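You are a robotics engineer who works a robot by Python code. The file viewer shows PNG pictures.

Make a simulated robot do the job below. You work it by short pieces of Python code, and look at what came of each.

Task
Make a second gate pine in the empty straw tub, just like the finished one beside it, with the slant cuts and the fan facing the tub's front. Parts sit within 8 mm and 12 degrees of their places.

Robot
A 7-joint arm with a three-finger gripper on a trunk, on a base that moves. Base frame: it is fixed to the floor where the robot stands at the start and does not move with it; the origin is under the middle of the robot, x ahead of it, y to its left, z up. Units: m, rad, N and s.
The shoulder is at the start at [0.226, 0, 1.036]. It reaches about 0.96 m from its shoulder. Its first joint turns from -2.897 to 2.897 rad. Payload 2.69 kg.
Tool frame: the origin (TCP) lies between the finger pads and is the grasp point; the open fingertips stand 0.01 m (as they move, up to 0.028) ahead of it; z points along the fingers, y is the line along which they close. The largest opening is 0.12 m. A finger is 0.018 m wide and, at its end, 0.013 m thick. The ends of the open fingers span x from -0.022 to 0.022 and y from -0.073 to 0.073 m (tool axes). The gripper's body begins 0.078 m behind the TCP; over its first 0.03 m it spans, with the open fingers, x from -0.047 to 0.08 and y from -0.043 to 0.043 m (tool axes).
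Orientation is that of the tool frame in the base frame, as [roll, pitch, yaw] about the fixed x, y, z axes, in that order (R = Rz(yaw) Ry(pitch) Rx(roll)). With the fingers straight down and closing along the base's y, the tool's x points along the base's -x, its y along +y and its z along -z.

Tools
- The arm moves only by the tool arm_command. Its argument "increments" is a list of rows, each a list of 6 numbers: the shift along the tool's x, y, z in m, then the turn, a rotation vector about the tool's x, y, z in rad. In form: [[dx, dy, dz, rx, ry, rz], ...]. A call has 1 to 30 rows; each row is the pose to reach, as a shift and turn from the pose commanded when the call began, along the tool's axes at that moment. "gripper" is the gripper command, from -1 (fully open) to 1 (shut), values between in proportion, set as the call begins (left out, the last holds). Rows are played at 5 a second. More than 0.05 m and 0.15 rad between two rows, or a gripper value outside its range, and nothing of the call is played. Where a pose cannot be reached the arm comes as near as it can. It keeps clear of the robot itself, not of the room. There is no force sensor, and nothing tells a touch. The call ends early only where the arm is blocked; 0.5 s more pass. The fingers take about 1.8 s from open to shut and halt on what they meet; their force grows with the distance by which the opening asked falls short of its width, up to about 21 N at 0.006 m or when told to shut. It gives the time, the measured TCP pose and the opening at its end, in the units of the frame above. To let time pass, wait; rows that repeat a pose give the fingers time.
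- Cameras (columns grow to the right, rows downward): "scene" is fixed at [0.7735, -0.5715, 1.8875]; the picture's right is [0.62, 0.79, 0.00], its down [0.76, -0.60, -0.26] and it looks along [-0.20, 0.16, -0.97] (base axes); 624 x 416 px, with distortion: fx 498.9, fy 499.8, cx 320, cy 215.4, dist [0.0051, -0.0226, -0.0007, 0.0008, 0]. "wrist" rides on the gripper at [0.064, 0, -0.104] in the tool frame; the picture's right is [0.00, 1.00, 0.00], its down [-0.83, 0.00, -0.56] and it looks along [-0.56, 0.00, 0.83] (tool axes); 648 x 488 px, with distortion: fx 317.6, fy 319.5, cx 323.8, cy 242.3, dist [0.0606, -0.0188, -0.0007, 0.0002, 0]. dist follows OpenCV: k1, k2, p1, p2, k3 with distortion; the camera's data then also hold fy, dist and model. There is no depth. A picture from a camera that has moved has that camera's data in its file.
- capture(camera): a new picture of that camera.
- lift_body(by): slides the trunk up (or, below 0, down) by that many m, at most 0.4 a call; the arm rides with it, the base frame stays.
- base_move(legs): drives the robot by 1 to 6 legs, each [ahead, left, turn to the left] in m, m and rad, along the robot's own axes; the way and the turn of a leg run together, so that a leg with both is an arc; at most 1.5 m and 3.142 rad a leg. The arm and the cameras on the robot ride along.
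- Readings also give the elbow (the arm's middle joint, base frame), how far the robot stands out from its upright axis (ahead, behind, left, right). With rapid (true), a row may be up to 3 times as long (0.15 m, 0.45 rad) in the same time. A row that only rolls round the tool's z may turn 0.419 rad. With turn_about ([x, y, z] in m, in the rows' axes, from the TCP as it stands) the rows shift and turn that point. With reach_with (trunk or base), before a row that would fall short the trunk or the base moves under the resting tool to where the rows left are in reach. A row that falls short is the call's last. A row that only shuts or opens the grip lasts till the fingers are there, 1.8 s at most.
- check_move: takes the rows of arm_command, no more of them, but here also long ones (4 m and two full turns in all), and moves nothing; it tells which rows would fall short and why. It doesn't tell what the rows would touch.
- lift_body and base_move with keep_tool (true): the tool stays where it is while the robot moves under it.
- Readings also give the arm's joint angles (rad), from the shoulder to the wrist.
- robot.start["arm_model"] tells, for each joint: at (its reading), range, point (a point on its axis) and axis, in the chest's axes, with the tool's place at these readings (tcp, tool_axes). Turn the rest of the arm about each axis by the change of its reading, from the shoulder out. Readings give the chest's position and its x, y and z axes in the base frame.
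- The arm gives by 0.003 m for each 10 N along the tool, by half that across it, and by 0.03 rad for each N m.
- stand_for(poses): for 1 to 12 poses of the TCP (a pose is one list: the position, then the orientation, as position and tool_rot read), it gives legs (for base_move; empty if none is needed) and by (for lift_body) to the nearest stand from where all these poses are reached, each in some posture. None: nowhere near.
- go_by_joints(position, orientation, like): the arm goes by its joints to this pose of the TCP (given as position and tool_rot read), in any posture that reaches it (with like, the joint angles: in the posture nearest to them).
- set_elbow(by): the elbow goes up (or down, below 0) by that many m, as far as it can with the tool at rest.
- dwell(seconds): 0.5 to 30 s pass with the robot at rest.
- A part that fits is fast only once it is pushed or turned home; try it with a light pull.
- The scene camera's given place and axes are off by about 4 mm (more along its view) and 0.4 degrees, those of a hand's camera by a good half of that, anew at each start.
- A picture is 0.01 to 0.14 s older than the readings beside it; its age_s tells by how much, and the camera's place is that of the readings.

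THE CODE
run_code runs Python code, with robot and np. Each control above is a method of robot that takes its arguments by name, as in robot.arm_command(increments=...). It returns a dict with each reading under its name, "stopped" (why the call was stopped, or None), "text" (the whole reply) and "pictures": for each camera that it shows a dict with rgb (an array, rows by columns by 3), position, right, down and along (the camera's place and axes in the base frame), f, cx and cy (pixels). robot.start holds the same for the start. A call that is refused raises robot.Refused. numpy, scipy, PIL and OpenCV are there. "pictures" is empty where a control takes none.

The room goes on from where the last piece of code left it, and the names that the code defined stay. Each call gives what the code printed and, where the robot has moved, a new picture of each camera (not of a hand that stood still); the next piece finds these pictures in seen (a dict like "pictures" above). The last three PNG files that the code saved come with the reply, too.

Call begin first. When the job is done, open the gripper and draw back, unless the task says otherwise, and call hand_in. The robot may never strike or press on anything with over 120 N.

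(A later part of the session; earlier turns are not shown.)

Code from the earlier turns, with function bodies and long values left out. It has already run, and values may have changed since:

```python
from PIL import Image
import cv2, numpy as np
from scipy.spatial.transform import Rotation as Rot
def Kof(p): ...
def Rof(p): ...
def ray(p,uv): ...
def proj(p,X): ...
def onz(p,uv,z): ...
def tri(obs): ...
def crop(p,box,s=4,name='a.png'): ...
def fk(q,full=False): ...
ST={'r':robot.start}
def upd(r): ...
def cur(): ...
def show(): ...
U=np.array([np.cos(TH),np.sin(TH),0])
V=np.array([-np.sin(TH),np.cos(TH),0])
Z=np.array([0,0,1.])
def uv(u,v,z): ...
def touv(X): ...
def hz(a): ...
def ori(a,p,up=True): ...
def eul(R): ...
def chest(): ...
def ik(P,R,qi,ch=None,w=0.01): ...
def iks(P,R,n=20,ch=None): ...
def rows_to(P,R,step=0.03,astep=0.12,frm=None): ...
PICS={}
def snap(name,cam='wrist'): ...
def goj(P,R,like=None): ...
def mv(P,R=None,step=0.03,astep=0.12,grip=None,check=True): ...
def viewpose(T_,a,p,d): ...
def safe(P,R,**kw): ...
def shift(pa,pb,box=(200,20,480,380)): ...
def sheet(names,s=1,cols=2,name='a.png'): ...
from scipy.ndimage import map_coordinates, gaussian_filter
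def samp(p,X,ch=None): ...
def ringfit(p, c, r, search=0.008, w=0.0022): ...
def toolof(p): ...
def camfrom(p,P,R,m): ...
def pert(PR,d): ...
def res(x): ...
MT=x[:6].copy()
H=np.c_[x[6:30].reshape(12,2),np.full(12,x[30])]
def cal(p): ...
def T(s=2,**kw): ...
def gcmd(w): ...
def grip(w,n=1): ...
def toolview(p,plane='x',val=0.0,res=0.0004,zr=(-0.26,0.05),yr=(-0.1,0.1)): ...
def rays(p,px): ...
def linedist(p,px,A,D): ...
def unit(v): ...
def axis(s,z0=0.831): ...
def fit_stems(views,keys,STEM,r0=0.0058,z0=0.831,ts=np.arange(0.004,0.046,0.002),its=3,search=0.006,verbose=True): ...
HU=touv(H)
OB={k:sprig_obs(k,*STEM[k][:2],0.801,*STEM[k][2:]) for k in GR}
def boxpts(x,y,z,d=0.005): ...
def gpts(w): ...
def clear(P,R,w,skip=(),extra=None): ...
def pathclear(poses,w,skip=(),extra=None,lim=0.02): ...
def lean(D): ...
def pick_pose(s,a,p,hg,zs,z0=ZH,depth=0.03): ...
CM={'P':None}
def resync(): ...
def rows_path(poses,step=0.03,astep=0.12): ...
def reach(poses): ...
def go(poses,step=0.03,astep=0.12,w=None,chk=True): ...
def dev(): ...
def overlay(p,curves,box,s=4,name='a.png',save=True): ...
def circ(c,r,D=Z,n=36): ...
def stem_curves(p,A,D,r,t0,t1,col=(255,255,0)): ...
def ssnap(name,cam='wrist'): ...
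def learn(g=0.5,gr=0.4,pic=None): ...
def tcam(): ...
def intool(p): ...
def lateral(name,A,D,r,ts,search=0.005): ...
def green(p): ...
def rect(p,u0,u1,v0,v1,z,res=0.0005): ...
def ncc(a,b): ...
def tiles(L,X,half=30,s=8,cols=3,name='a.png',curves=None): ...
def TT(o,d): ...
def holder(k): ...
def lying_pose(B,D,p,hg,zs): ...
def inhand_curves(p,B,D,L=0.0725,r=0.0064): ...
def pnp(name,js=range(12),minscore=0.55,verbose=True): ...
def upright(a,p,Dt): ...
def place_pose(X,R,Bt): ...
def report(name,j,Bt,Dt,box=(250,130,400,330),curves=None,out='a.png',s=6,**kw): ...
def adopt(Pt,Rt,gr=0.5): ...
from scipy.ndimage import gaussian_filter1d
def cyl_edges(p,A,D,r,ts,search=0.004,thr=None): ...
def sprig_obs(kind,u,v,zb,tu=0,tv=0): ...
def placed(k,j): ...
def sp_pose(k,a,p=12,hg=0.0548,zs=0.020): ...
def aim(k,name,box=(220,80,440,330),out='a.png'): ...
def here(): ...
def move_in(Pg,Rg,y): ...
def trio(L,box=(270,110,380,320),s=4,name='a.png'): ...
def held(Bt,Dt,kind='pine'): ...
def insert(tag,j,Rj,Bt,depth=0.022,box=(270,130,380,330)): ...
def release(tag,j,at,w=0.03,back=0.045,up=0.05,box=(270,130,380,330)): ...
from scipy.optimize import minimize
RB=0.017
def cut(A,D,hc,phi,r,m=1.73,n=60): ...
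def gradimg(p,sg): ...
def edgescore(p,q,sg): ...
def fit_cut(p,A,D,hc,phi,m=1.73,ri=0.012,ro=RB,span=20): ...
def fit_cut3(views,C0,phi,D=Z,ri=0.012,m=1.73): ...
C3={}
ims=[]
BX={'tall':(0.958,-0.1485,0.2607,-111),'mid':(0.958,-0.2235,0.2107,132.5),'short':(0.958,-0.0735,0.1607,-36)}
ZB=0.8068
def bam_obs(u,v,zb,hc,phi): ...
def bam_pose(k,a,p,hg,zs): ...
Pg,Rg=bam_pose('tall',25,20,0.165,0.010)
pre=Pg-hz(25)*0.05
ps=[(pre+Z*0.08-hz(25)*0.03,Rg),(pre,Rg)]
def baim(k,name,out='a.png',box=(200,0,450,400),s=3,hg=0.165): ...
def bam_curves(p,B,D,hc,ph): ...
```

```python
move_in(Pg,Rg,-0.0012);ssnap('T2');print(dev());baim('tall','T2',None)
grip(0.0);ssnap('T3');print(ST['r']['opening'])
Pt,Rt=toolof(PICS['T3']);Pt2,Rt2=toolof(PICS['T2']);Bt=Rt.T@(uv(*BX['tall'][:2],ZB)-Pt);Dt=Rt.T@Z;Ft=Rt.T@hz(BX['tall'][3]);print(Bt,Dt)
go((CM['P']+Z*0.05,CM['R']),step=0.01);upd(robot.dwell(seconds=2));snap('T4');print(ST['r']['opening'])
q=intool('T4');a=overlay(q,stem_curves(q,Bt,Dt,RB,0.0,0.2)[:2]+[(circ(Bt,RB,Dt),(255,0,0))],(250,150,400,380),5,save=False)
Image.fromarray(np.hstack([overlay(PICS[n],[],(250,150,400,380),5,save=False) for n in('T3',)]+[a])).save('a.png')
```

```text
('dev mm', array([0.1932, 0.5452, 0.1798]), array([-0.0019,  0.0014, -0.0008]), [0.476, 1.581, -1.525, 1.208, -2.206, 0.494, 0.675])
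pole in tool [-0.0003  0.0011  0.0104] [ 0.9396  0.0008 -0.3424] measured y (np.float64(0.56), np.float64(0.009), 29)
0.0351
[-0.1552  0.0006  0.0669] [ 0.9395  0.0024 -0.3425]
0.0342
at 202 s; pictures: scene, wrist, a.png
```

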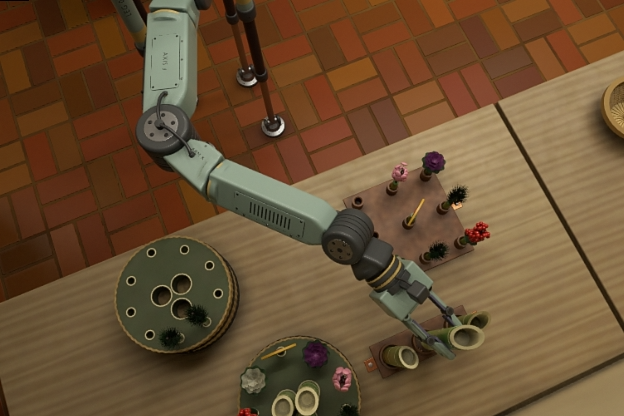

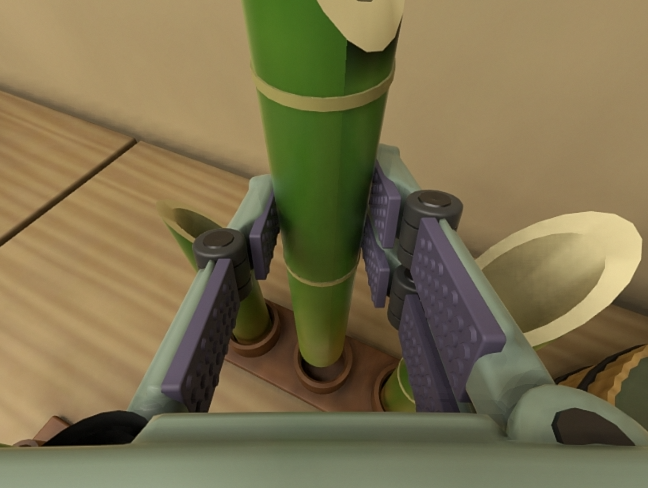

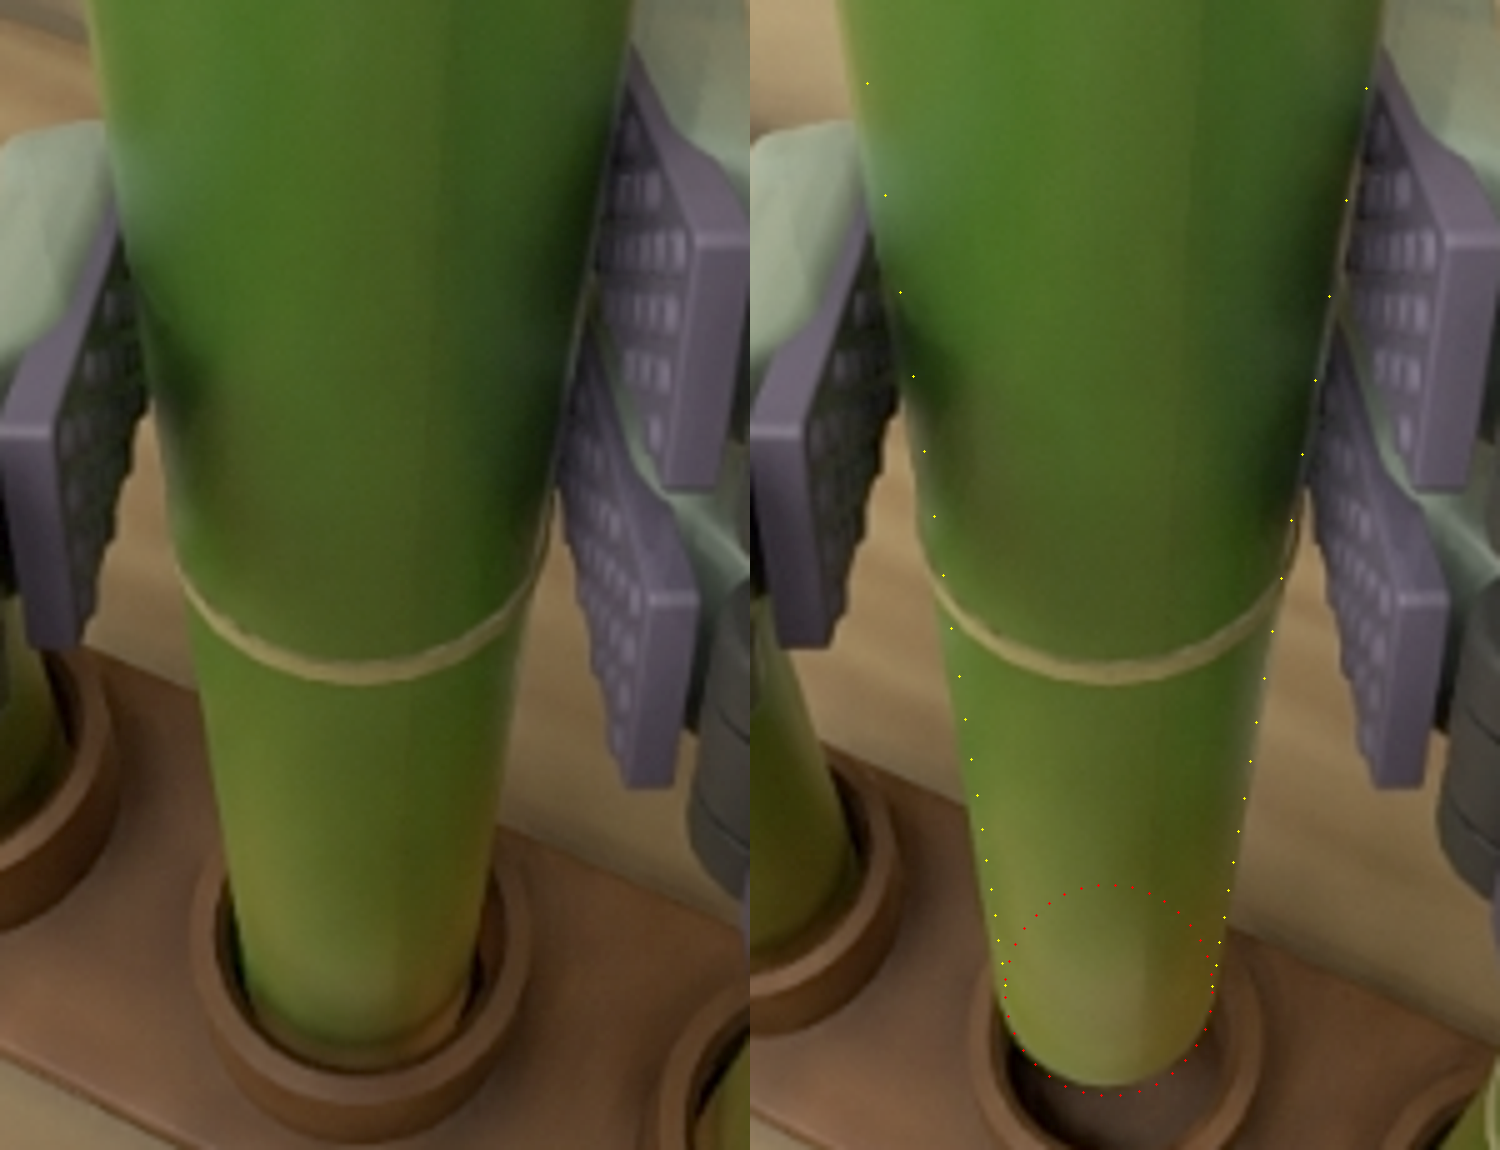

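```python
RB=0.0174
def fit_circle(p,c,radii,ang=(0,360)):
    th=np.radians(np.linspace(ang[0],ang[1],60))
    def pts(x,r): return c+np.r_[x[:2]/1000,0]+r*(np.cos(th)[:,None]*U+np.sin(th)[:,None]*V)
    def sc_(x,sg): return -sum(edgescore(p,proj(p,pts(x,r+x[2]/1000)),sg) for r in radii)
    x=np.zeros(3)
    for sg in(1.2,0.7): x=minimize(sc_,x,args=(sg,),method='Nelder-Mead',options=dict(initial_simplex=x+np.vstack([np.zeros(3),np.eye(3)*0.7]),xatol=0.02,fatol=1e-4)).x
    return c+np.r_[x[:2]/1000,0],x[2]
for n in('T2','T3'):
    c,dr=fit_circle(cal(n),uv(0.958,-0.1485,0.831),(0.0255,0.022),(100,310));Pn,Rn=toolof(PICS[n]);print(n,touv(c),dr,Rn.T@(c-Z*0.0242-Pn))
Bt[1]=0.0002;Dt[1]=0.002
FRONT=188.7
def bam_R(Dt,Ft,p=20):
    for a in np.arange(-120,120,0.25):
        R=upright(a,p,Dt);f=touv(R@Ft)
        if abs((np.degrees(np.arctan2(f[1],f[0]))-FRONT+180)%360-180)<0.13: return a,R
at,Rj=bam_R(Dt,Ft);print(at)
def bheld(Bt,Dt,L): return np.vstack([circ(Bt+Dt*h,RB,Dt,16) for h in np.arange(0,L+0.001,0.01)])
OB.pop('tall');j=9;hv=place_pose(H[j]+Z*0.02,Rj,Bt)
ps=[(CM['P']-hz(25)*0.07+Z*0.03,CM['R']),place_pose(uv(0.83,-0.23,0.95),ori(20,20),Bt),place_pose(uv(0.72,-0.38,0.95),ori(0,20),Bt),place_pose(uv(0.675,-0.53,0.95),Rj,Bt),place_pose(H[j]+Z*0.035,Rj,Bt)]
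print(pathclear([here()]+ps+[hv],0.035,extra=bheld(Bt,Dt,0.29),lim=0.04),pathclear([hv,place_pose(H[j]-Z*0.039,Rj,Bt)],0.05),reach(ps+[hv,place_pose(H[j]-Z*0.039,Rj,Bt)]))
```

```text
T2 [ 0.9595 -0.1481  0.831 ] 0.3819571862628237 [-0.1548  0.0012  0.0684]
T3 [ 0.9594 -0.1481  0.831 ] 0.3521088462649833 [-0.1547  0.0009  0.0683]
-35.25
{'mid': 13.5, 't4': 15.9, 't5': 16.1, 'tub': 20.0, 'short': 24.6, 'bholders': 25.5, 'white': 34.7} {'t4': -8.1, 't5': 14.8} (True, 'every row is in reach')
at 202 s; pictures: scene, wrist
```

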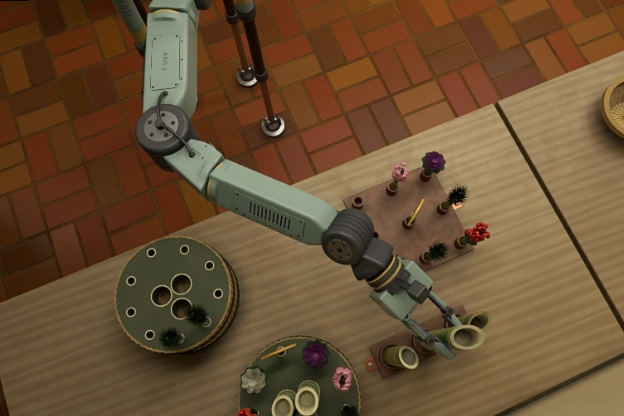

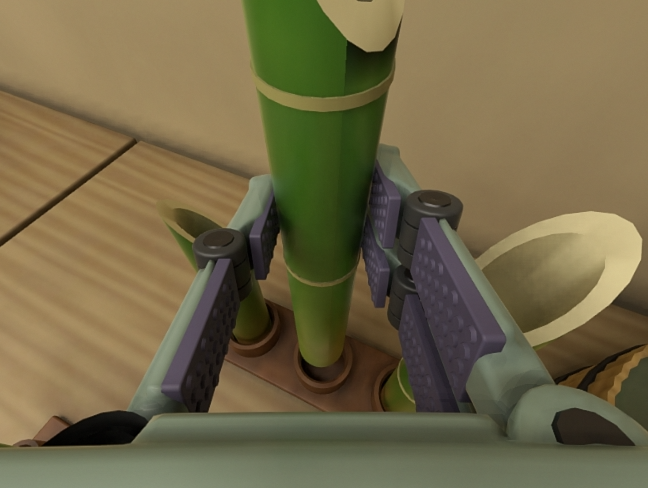

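```python
Bt=np.array([-0.1547,0.0002,0.0683])
hv=place_pose(H[j]+Z*0.02,Rj,Bt)
ps=[(CM['P']-hz(25)*0.07+Z*0.03,CM['R']),place_pose(uv(0.83,-0.23,0.95),ori(20,20),Bt),place_pose(uv(0.72,-0.38,0.95),ori(0,20),Bt),place_pose(uv(0.675,-0.53,0.95),Rj,Bt),place_pose(H[j]+Z*0.035,Rj,Bt)]
go(ps[:4],step=0.025,astep=0.08);learn();go([ps[4],hv],step=0.015);ssnap('T5');print(dev(),ST['r']['opening'])
def bc(hc,ph):
    return lambda q,B,D: stem_curves(q,B,D,RB,0.0,hc-0.03)[:2]+[(circ(B,RB,D),(255,0,0))]
Pt,Rt=report('T5',j,Bt,Dt,box=(230,200,420,420),curves=bc(0.26,0),s=6)
```

```text
('dev mm', array([-1.8443, -1.0725,  0.5177]), array([ 0.0041, -0.003 , -0.0019]), [1.321, 1.836, -1.337, 2.019, -2.429, 1.414, 1.419]) 0.0342
pnp [11] d [ 1.2031 -0.4584  0.244 ] [-0.0013 -0.0015  0.0004] rms px 0.014372604370271734
tip-hole mm [-0.1257 -0.9045 20.463 ] tilt [-0.003  -0.0042]
at 209 s; pictures: scene, wrist, a.png
```

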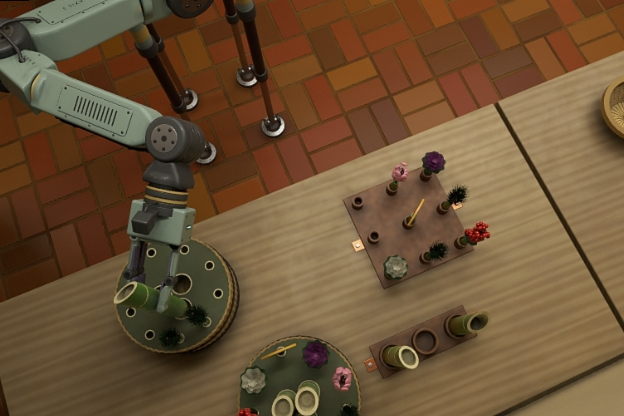

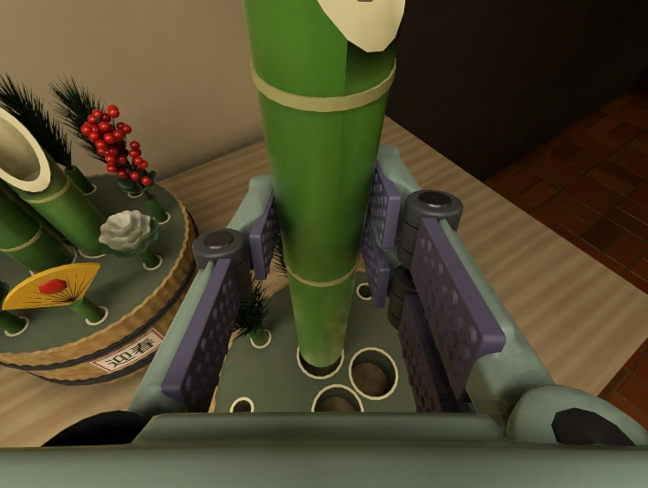

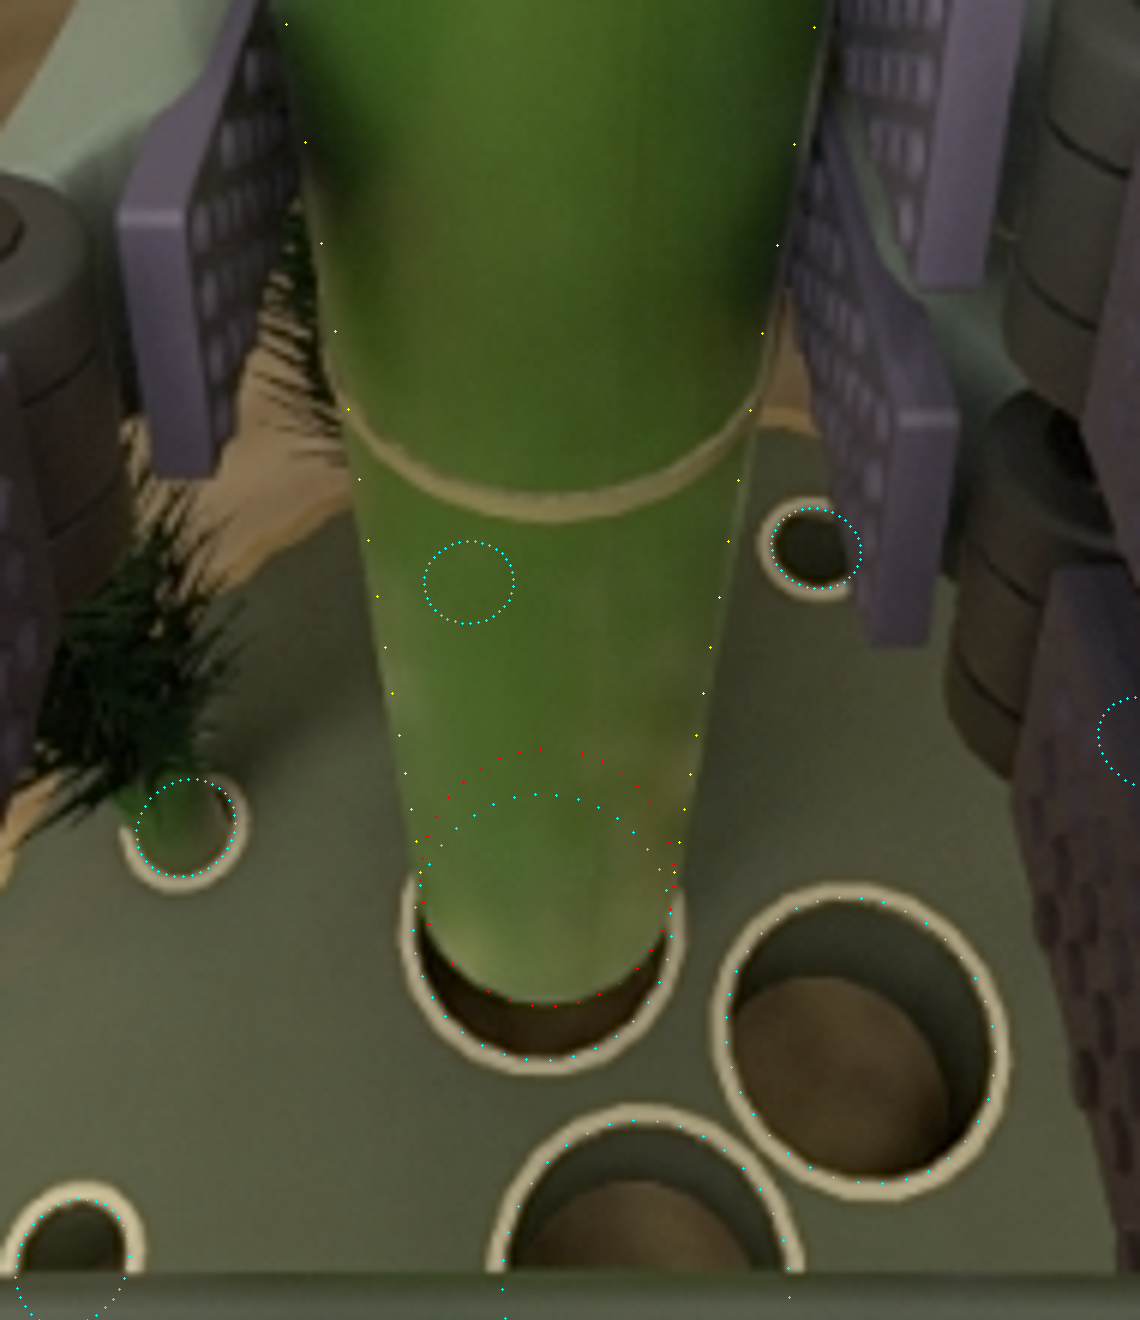

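```python
def widths(name,B,D,hs,r=RB):
    q=intool(name);im=q['rgb'].astype(float);C=q['position'];out=[]
    for h in hs:
        X=B+D*h;n=unit(np.cross(D,X-C));s=np.arange(-r-0.004,r+0.004,0.00005);px=proj(q,X+s[:,None]*n);pxs=np.linalg.norm(px[-1]-px[0])/len(s)
        g=np.stack([map_coordinates(gaussian_filter(im[...,c],0.5),[px[:,1],px[:,0]],order=1) for c in range(3)],1)
        d=np.linalg.norm(gaussian_filter1d(g,0.6/pxs,axis=0,order=1),axis=1);k=int(0.007/0.00005)
        i0=np.argmax(d[:k]);i1=len(s)-k+np.argmax(d[-k:]);e=linedist(q,[px[i0],px[i1]],B,D);out.append((h,1000*(e[1]-e[0])/2,1000*e.mean()))
    return np.array(out)
hs=np.r_[0.03,0.04,0.06,0.08,0.10,0.14,0.19,0.2,0.21,0.23]
for n in('T2','T4','T5'): print(n,'\n',np.round(widths(n,Bt,Dt,hs).T,2))
```

```text
T2 
 [[ 0.03  0.04  0.06  0.08  0.1   0.14  0.19  0.2   0.21  0.23]
 [18.04 17.99 17.94 17.85 18.97 17.83 18.4  17.71 17.71 17.71]
 [-0.98 -0.89 -0.84 -0.75  0.51 -0.82 -1.96 -0.84 -0.8  -0.89]]
T4 
 [[ 0.03  0.04  0.06  0.08  0.1   0.14  0.19  0.2   0.21  0.23]
 [17.95 18.06 17.92 17.85 17.5  17.59 18.32 17.62 17.57 17.66]
 [-0.09 -0.12 -0.02  0.    0.26  0.12 -0.75 -0.23 -0.28 -0.33]]
T5 
 [[ 0.03  0.04  0.06  0.08  0.1   0.14  0.19  0.2   0.21  0.23]
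 [17.92 17.97 17.9  17.99 18.87 18.62 18.04 17.9  17.78 17.43]
 [-0.02 -0.07  0.09 -0.05 -0.93 -0.77 -1.03 -0.14 -0.26 -0.23]]
at 209 s; pictures: none, as the robot has not moved
```

```python
RB=0.0177
adopt(Pt,Rt,0.7)
go([place_pose(H[j]+Z*0.012,Rj,Bt),place_pose(H[j]+Z*0.003,Rj,Bt)],step=0.004);ssnap('T6');print(dev())
Pt,Rt=report('T6',j,Bt,Dt,box=(260,280,400,410),curves=bc(0.26,0),s=8)
```

```text
('dev mm', array([ 0.0598,  1.0941, -1.9823]), array([-0.003 ,  0.0023, -0.0016]), [1.314, 1.815, -1.374, 2.04, -2.471, 1.421, 1.443])
pnp [3, 11] d [ 0.5414 -0.2615  0.5506] [-0.0007 -0.0005  0.0006] rms px 0.014765921333279777
tip-hole mm [-0.3286  0.6445  0.8929] tilt [0.0009 0.0035]
at 211 s; pictures: scene, wrist, a.png
```

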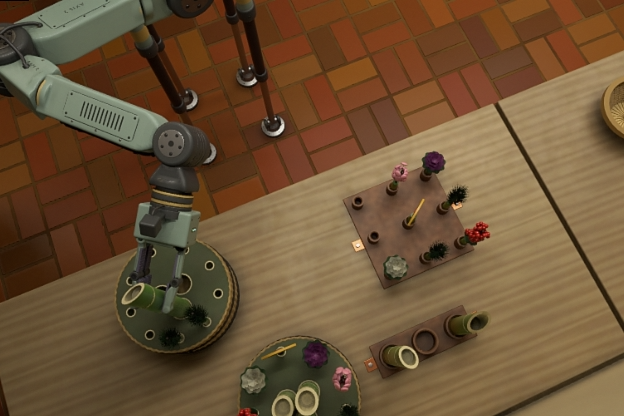

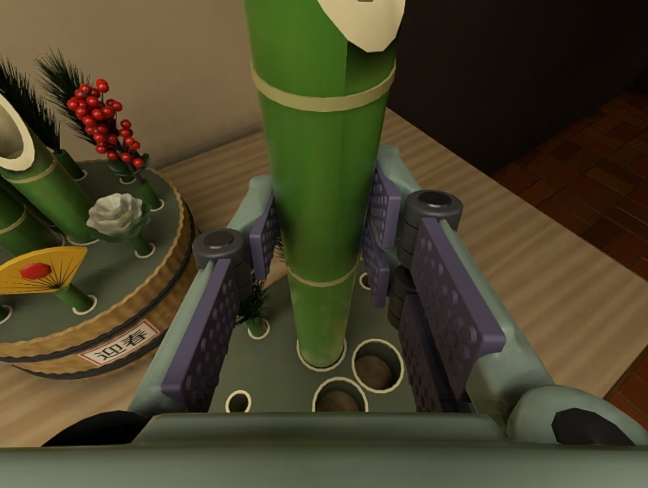

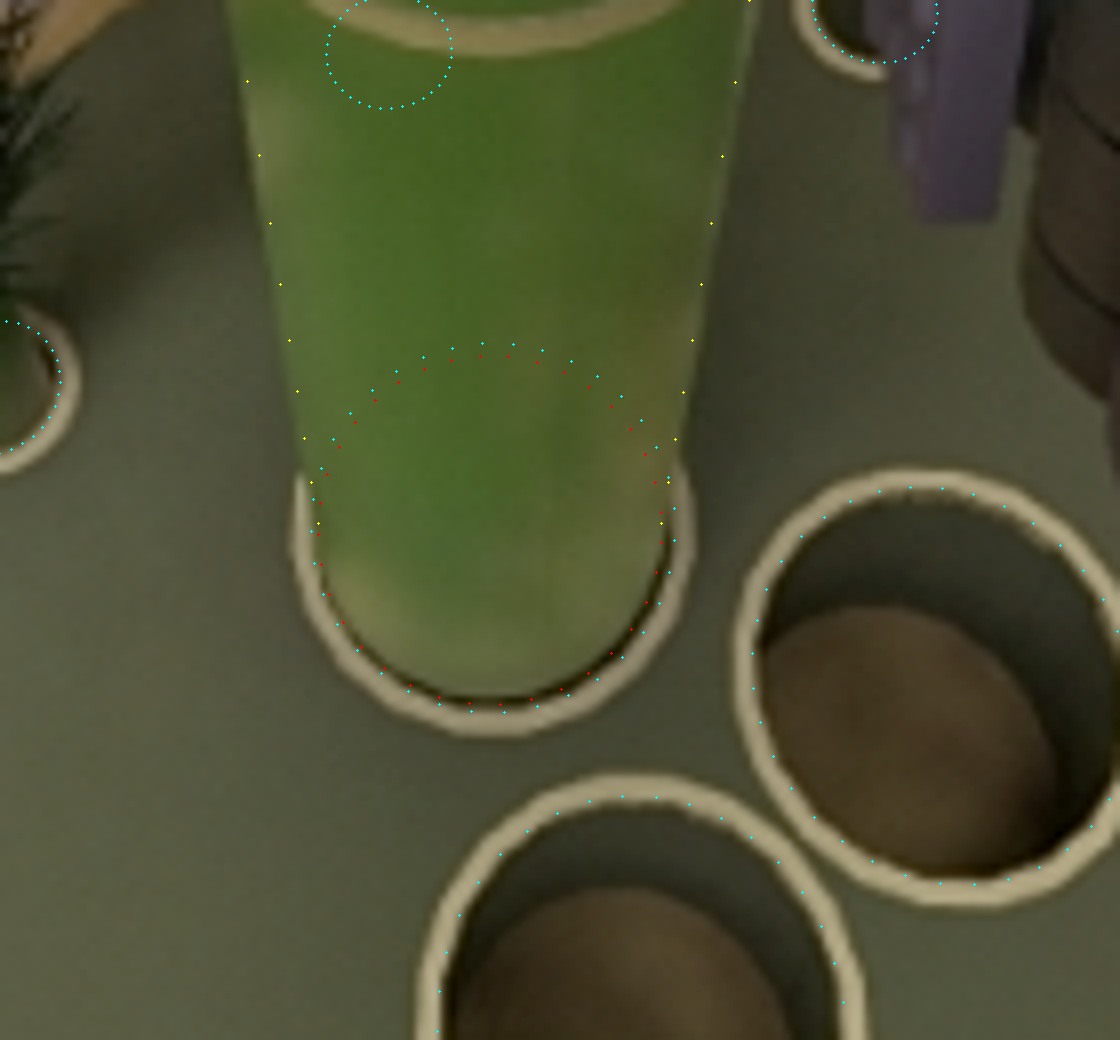

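```python
go((CM['P']+Rj[:,1]*0.0003-Z*0.009,CM['R']),step=0.003);ssnap('T7');print(dev())
sh=shift(PICS['T6'],PICS['T7'],(270,0,390,130));print(sh)
if abs(sh[0][1])<1.5:
    go((CM['P']-Z*0.028,CM['R']),step=0.004);ssnap('T8');print(dev(),shift(PICS['T6'],PICS['T8'],(270,0,390,130)))
    trio(['T6','T7','T8'],(250,240,400,400),4)
```

```text
('dev mm', array([-1.2488,  1.4597, -1.5829]), array([-0.003 ,  0.0023, -0.0036]), [1.312, 1.803, -1.389, 2.047, -2.489, 1.419, 1.454])
((0.07306003379114401, 0.49070890672545886), 0.9840706745783488)
('dev mm', array([ 0.8055,  1.9066, -1.1829]), array([-0.003 ,  0.0023, -0.0016]), [1.316, 1.784, -1.443, 2.07, -2.539, 1.41, 1.496]) ((0.19642683823349927, 0.264509970142214), 0.9608892067567801)
at 215 s; pictures: scene, wrist, a.png
```

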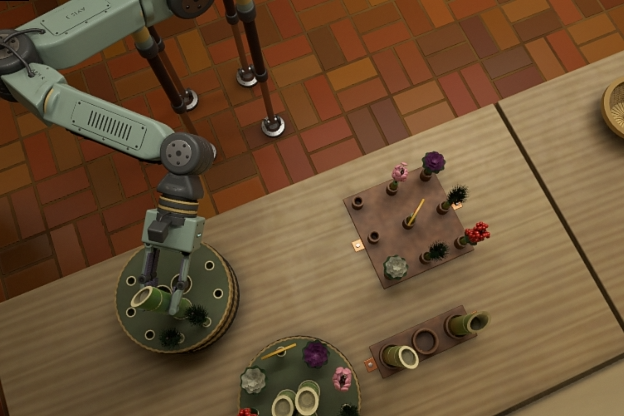

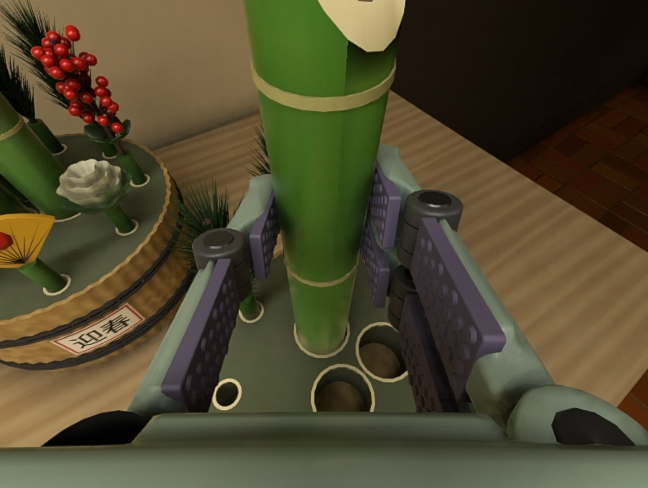

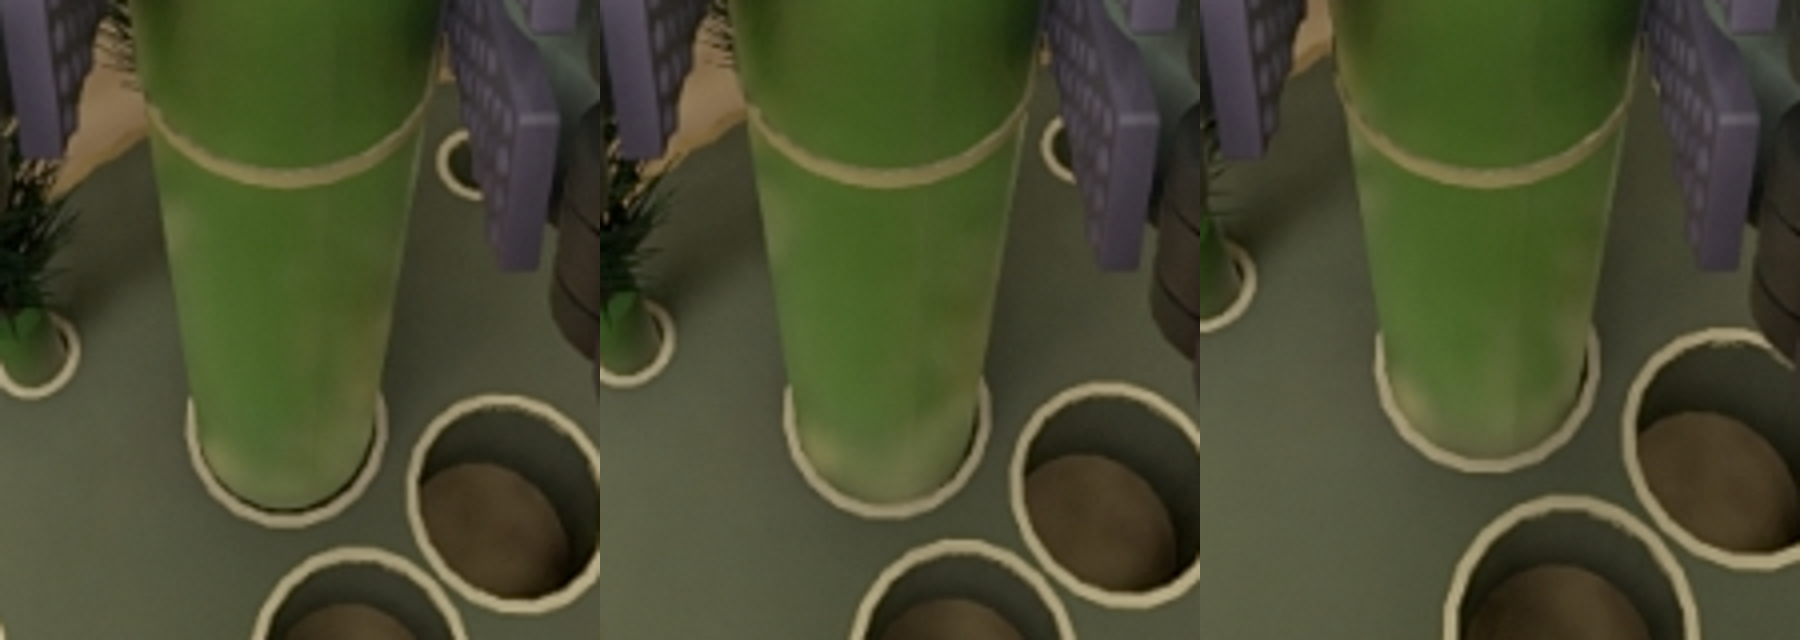

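```python
grip(0.043);ssnap('T9');print(shift(PICS['T8'],PICS['T9'],(270,0,390,130)))
go([(CM['P']-hz(at)*0.05+Z*0.004,CM['R']),(CM['P']-hz(at)*0.09+Z*0.05,CM['R'])],step=0.015);learn()
OB['t9']=[(HU[9,0],HU[9,1],0.018,0.87,1.163)]
ps=viewpose(H[9]+Z*0.14,8,5,0.30);print(touv(ps[0]),pathclear([here(),ps],0.12,lim=0.04))
go(ps,w=0.12);ssnap('T10');learn(pic='T10')
def check_cut(name,j,hc,out='a.png',box=(220,0,430,410),phi=FRONT):
    p=camfrom(PICS[name],*pnp(name),MT);B=H[j]-Z*0.04;x,s_=fit_cut(p,B,Z,hc,phi,ri=0.0125);print('cut',j,x,s_)
    if out: overlay(p,bam_curves(p,B,Z,hc,x[0]),box,3,out)
    return x
check_cut('T10',9,0.2607)
```

```text
((1.5669867608214147, 25.36609752176534), 0.4485811604393853)
[ 0.5825 -0.5877  1.1663] {}
pnp [2, 3, 6, 7, 10, 11] d [ 1.0243 -0.5442  0.9565] [-0.0011 -0.0024 -0.0011] rms px 0.02000526384915451
cut 9 [195.1944  -1.5598   2.0626] 10.618964692293053
at 221 s; pictures: scene, wrist, a.png
```

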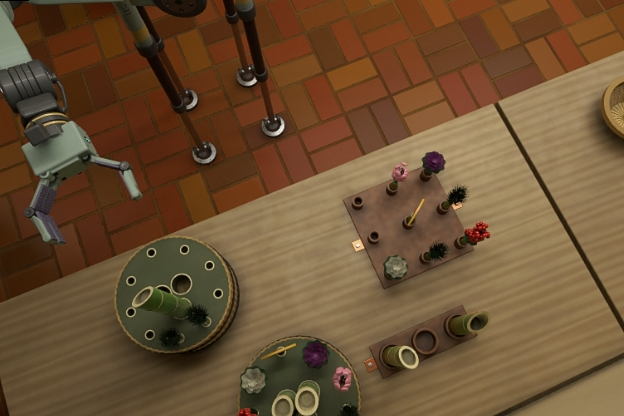

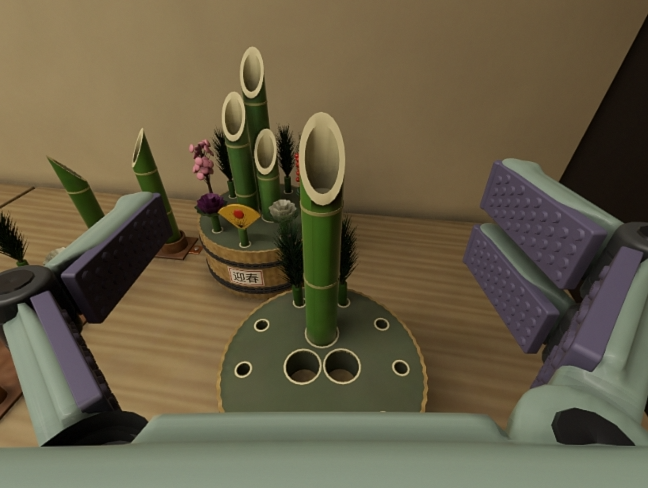

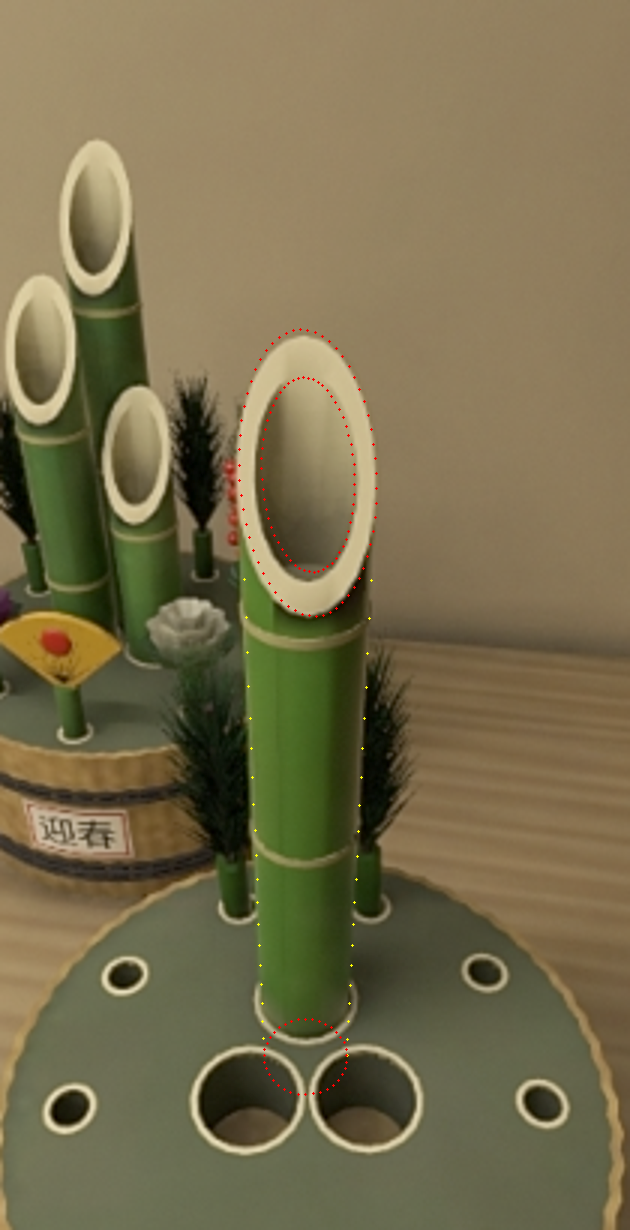

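```python
def fit_cut2(p,A,hc,phi,free=True,par=(17.3,13.0,1.73),D=Z):
    def sc_(x,sg):
        o=x[1:3];ro,ri,m=(x[3:6] if free else par)
        return -(edgescore(p,proj(p,cut(A,D,hc,x[0],ro/1000,m,120))+o,sg)+edgescore(p,proj(p,cut(A,D,hc,x[0],ri/1000,m,120))+o,sg))
    best=min((([ph,dx,dy],sc_(np.r_[ph,dx,dy,par],1.5)) for ph in np.arange(phi-12,phi+13,6) for dx in range(-6,7,2) for dy in range(-6,7,2)),key=lambda t:t[1])
    x=np.r_[best[0],par].astype(float)
    for sg in(1.5,1.0,0.7,0.7): s=minimize(sc_,x,args=(sg,),method='Nelder-Mead',options=dict(initial_simplex=x+np.vstack([np.zeros(6),np.diag([3,0.7,0.7,0.4,0.4,0.04])]),xatol=0.02,fatol=1e-4));x=s.x
    return x,-s.fun
p=camfrom(PICS['T10'],*pnp('T10'),MT);x,s_=fit_cut2(p,H[9]-Z*0.04,0.2607,FRONT);print(x,s_)
p2=dict(p);p2['cx']+=x[1];p2['cy']+=x[2]
overlay(p2,[(cut(H[9]-Z*0.04,Z,0.2607,x[0],r_/1000,x[5],120),(255,0,0)) for r_ in x[3:5]],(285,100,360,220),8);
for n in ['b1','b2','b3','b4','v3']: print('mid',n,fit_cut2(cal(n),uv(0.9592,-0.2232,ZB),0.2107,132))
for n in ['b2','b3','T1']: print('short',n,fit_cut2(cal(n),uv(0.9592,-0.0732,ZB),0.1607,-36,False))
```

```text
pnp [2, 3, 6, 7, 10, 11] d [ 1.0243 -0.5442  0.9565] [-0.0011 -0.0024 -0.0011] rms px 0.02000526384915451
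[190.8299  -0.8302   0.8288  18.0219  13.3959   1.6319] 15.66930711476692
mid b1 (array([130.3721,   0.3246,  -0.8715,  17.897 ,  13.3103,   1.6514]), np.float64(16.291043865780637))
mid b2 (array([130.2651,   1.9379,   0.0906,  17.9841,  13.3957,   1.6375]), np.float64(15.580865405576464))
mid b3 (array([130.631 ,   1.3753,  -0.2453,  17.9089,  13.2292,   1.6456]), np.float64(15.962678839538729))
mid b4 (array([130.5901,   0.1417,   0.0924,  17.8654,  13.2974,   1.6522]), np.float64(15.832254078618732))
mid v3 (array([130.8575,  -0.1454,   1.4619,  17.9305,  13.2372,   1.636 ]), np.float64(16.013092779909254))
short b2 (array([-21.0285,  -3.3385,  -7.9146,  13.5593,  16.2178,   1.892 ]), np.float64(9.77088229826929))
short b3 (array([-38.793 ,   0.6869,   0.2066,  16.7289,  14.5975,   1.7222]), np.float64(10.457841576210907))
short T1 (array([-23.459 ,   5.3562,  11.1184,  10.5248,  17.9152,   1.4773]), np.float64(12.322549757277915))
at 221 s; pictures: a.png
```

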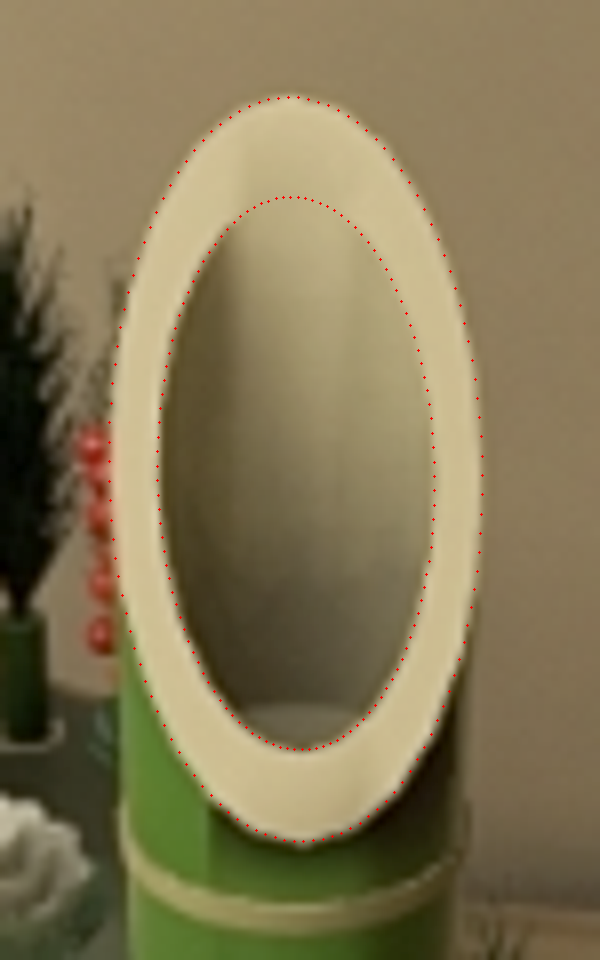

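```python
def cut(A,D,hc,phi,r,m=1.64,n=60):
    L=lean(D);th=np.linspace(0,2*np.pi,n,endpoint=False);e1=L@hz(phi);e2=L@hz(phi+90)
    return A+D*hc+r*(np.cos(th)[:,None]*(e1-m*D)+np.sin(th)[:,None]*e2)
def armclear(q=None,lim=0.06):
    q=np.array(ST['r']['joint angles']) if q is None else q;c,C=chest();pts=fk(q,True)[2]@C.T+c
    X=touv(np.vstack([pts[1]+(pts[3]-pts[1])*t for t in np.linspace(0,1,20)]+[pts[3]+(pts[5]-pts[3])*t for t in np.linspace(0,1,20)]));out={}
    for k,L in OB.items():
        m=9
        for u,v,r,z0,z1 in L:
            dr=np.hypot(X[:,0]-u,X[:,1]-v)-r if k!='table' else 0.53-X[:,0];dz=np.maximum(X[:,2]-z1,z0-X[:,2])
            m=min(m,np.where((dr>0)&(dz>0),np.hypot(dr,dz),np.maximum(dr,dz)).min()-0.055)
        if m<lim: out[k]=round(float(m)*1000)
    return out
def predict(poses):
    q=np.array(ST['r']['joint angles']);Pa,Ra=here()
    for Pb,Rb in poses:
        wv=Rot.from_matrix(Ra.T@Rb).as_rotvec()
        for t in np.linspace(0,1,5)[1:]: q,e=ik(Pa+(Pb-Pa)*t,Ra@Rot.from_rotvec(wv*t).as_matrix(),q)
        Pa,Ra=Pb,Rb;print('  ',np.round(q,2),round(e,4),armclear(q))
def base(ahead,left,keep=False):
    r=upd(robot.base_move(legs=[[ahead,left,0]],keep_tool=keep));upd(robot.dwell(seconds=0.5));resync();print('base',touv(np.r_[r['robot x, y, heading'][:2],0]),r['robot x, y, heading'][2],'tcp',touv(cur()[0]),r['joint angles'],touv(r['elbow']))
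BX['mid']=(0.9592,-0.2232,0.2107,130.5);BX['short']=(0.9592,-0.0732,0.1607,-37)
for k in('mid','short'): OB[k]=[(BX[k][0],BX[k][1],0.018,ZB,ZB+BX[k][2]+0.03)]
go((uv(0.60,-0.55,1.24),ori(0,25)),w=0.05);learn()
base(0.0,0.36);base(0.15,0.0)
Pg,Rg=bam_pose('mid',-52,28,0.138,0.0165);pre=Pg-hz(-52)*0.045
ps=[(pre+Z*0.2-hz(-52)*0.02,ori(-45,28)),(pre+Z*0.06,Rg),(pre,Rg)]
print(pathclear([here()]+ps+[(Pg,Rg)],0.05,lim=0.04),reach(ps+[(Pg,Rg)]));predict(ps+[(Pg,Rg)])
```

```text
base [-0.1092  0.0266  0.    ] -0.249 tcp [ 0.5982 -0.194   1.2418] [1.691, 1.826, -0.855, 1.95, -1.536, 1.08, 0.513] [ 0.1054 -0.3153  1.1429]
base [0.0414 0.0261 0.    ] -0.248 tcp [ 0.7481 -0.1879  1.2403] [1.691, 1.826, -0.855, 1.95, -1.536, 1.08, 0.511] [ 0.2577 -0.3162  1.1451]
{'D': -11.4, 'mid': 7.0, 'berry': 12.0, 'short': 31.3, 'white': 34.2, 'C': 35.0} (True, 'every row is in reach')
   [ 1.01  2.1  -1.45  1.62 -2.11  1.5   1.45] 0.0001 {}
   [ 0.94  1.94 -1.67  1.67 -2.29  1.54  1.7 ] 0.0 {}
   [ 0.92  1.86 -1.75  1.7  -2.38  1.53  1.79] 0.0 {'plum': 52, 'C': 36, 'D': 35, 'berry': 25}
   [ 0.92  1.84 -1.77  1.57 -2.39  1.43  1.71] 0.0 {'plum': 58, 'C': 59, 'D': 25, 'berry': 32}
at 229 s; pictures: scene, wrist
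```

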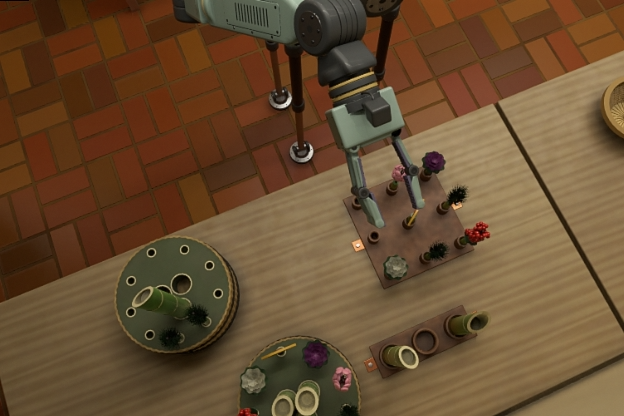

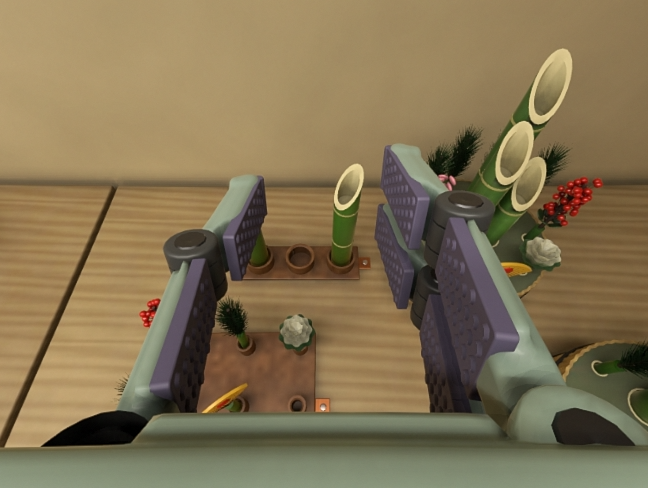

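```python
Pg,Rg=bam_pose('mid',-52,29,0.140,0.0165);pre=Pg-Rg[:,2]*0.05
ps=[(pre+Z*0.17-hz(-52)*0.03,ori(-45,28)),(pre+Z*0.05,Rg),(pre,Rg)]
c=pathclear([here()]+ps+[(Pg,Rg)],0.05,lim=0.04);print(c,reach(ps+[(Pg,Rg)]))
if min(c.values())>4:
    go(ps[:2]);learn();print(dev(),armclear());go(ps[2],step=0.015);ssnap('M1');print(dev(),armclear());learn(pic='M1');baim('mid','M1',hg=0.14)
```

```text
{'mid': 7.0, 'D': 10.3, 'short': 31.3, 'berry': 37.3} (True, 'every row is in reach')
('dev mm', array([ 0.6441,  0.6025, -1.7398]), array([-0.0025, -0.0002,  0.005 ]), [0.946, 1.84, -1.538, 1.649, -2.367, 1.621, 1.585]) {}
('dev mm', array([ 0.5753, -1.0724,  0.0602]), array([-0.0017,  0.0006, -0.0029]), [0.941, 1.78, -1.6, 1.677, -2.428, 1.614, 1.653]) {'berry': 55}
pole in tool [-0.0005  0.0003  0.0661] [ 0.8751  0.0005 -0.484 ] measured y None
at 234 s; pictures: scene, wrist, a.png
```

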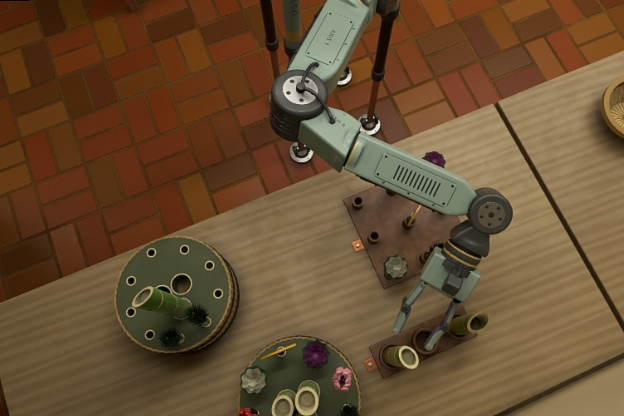

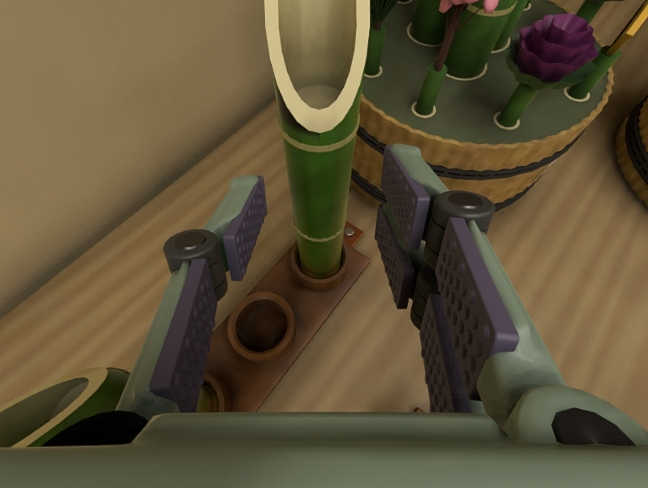

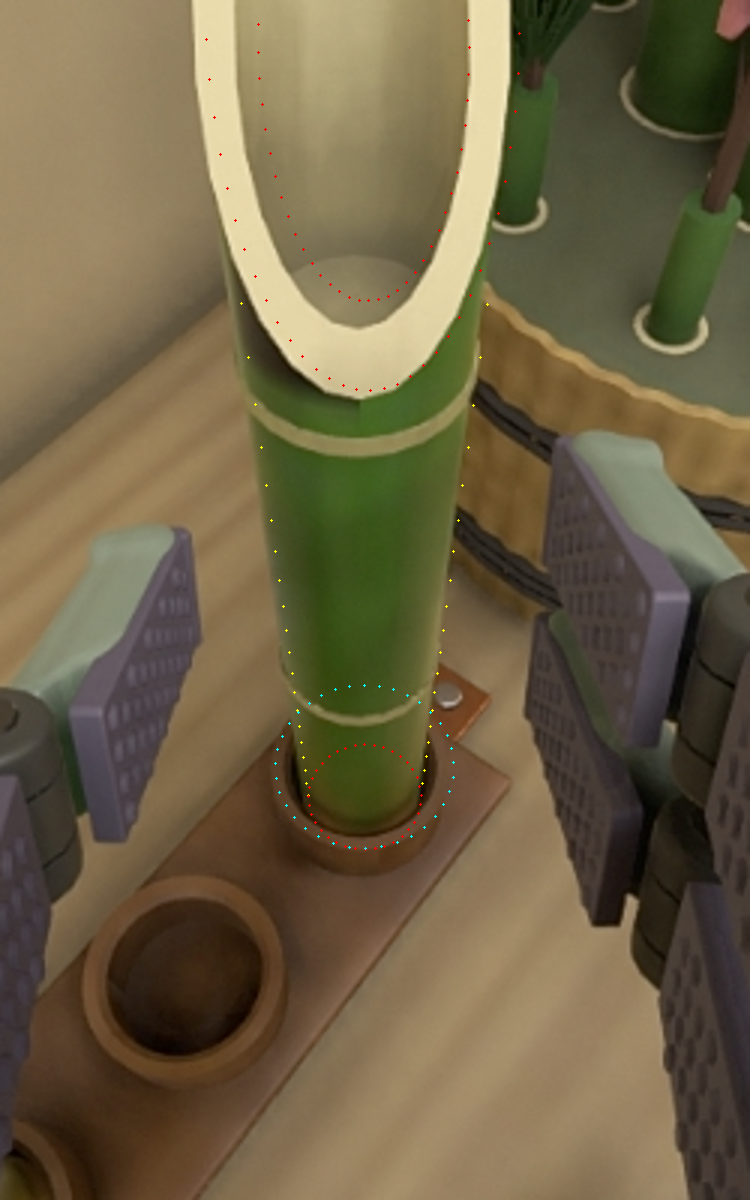

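```python
def blat(k,name,hs):
    Pt,Rt=toolof(PICS[name]);B=Rt.T@(uv(*BX[k][:2],ZB)-Pt);D=Rt.T@Z;w=widths(name,B,D,hs)
    sg=np.sign(unit(np.cross(D,B-intool(name)['position']))[1]);y=B[1]+D[1]*w[:,0]+sg*w[:,2]/1000-0.0006;print('r',np.round(w[:,1],1),'y',np.round(y*1000,1));return float(np.median(y))
y=blat('mid','M1',np.r_[0.035,0.045,0.09,0.1,0.11,0.12,0.13,0.14,0.15])
move_in(Pg,Rg,y);ssnap('M2');print(dev());blat('mid','M2',np.r_[0.035,0.045,0.09,0.1,0.11,0.12,0.13,0.14,0.15])
def bam_grab(k,tag,lift=0.05):
    global Bt,Dt,Ft
    grip(0.0);ssnap(tag+'3');print('opening',ST['r']['opening']);Bs=[];Rs=[]
    for n in(tag+'2',tag+'3'):
        c,dr=fit_circle(cal(n),uv(*BX[k][:2],0.831),(0.0258,0.0223),(aa+75,aa+285));Pn,Rn=toolof(PICS[n]);Bs.append(Rn.T@(c-Z*0.0242-Pn));Rs.append(Rn);print(n,touv(c),dr,Bs[-1])
    Rt=Rot.from_matrix(Rs+[CM['R']]).mean().as_matrix();Bt=np.mean(Bs,0);Dt=Rt.T@Z;Ft=Rt.T@hz(BX[k][3])
    if lift:
        go((CM['P']+Z*lift,CM['R']),step=0.01);upd(robot.dwell(seconds=1));snap(tag+'4');print(ST['r']['opening'],Bt,Dt)
        print(np.round(widths(tag+'4',Bt,Dt,np.r_[0.015,0.025,0.035,0.045,0.055,0.085,0.095,0.105,0.135,0.145]).T,2))
        q=intool(tag+'4');box=(240,150,400,380);a=overlay(q,stem_curves(q,Bt,Dt,RB,0.0,0.18)[:2]+[(circ(Bt,RB,Dt),(255,0,0))],box,5,save=False)
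        Image.fromarray(np.hstack([overlay(PICS[tag+'3'],[],box,5,save=False),a])).save('a.png')
aa=-52;bam_grab('mid','M')
```

```text
r [17.9 17.8 17.8 18.  17.8 17.8 17.9 17.3 17.6] y [-1.6 -1.7 -0.9 -1.5 -1.3 -1.4 -1.4 -1.8 -1.3]
('dev mm', array([-1.3858, -0.4622,  0.8006]), array([-0.0017,  0.0006, -0.0029]), [0.93, 1.738, -1.641, 1.555, -2.47, 1.508, 1.611])
r [15.8 17.2 18.3 16.2 17.4 17.2 19.3 18.3 16.9] y [ 1.7 -0.  -0.8 -0.9 -1.7 -1.9  0.1 -0.8 -2.2]
opening 0.0355
M2 [ 0.9591 -0.2214  0.831 ] 0.0017320342030460777 [-0.1245 -0.0004  0.0836]
M3 [ 0.9591 -0.2214  0.831 ] 0.0075399983998507124 [-0.1246 -0.0005  0.0836]
0.0355 [-0.1245 -0.0004  0.0836] [ 0.8752  0.0002 -0.4838]
[[ 0.02  0.02  0.04  0.04  0.06  0.08  0.1   0.1   0.14  0.14]
 [18.69 18.51 18.01 17.9  15.78 17.14 16.94 17.9  17.45 19.32]
 [ 0.18  0.27 -0.41 -0.43 -0.86  0.73  0.16 -0.93 -1.6   0.22]]
at 240 s; pictures: scene, wrist, a.png
```

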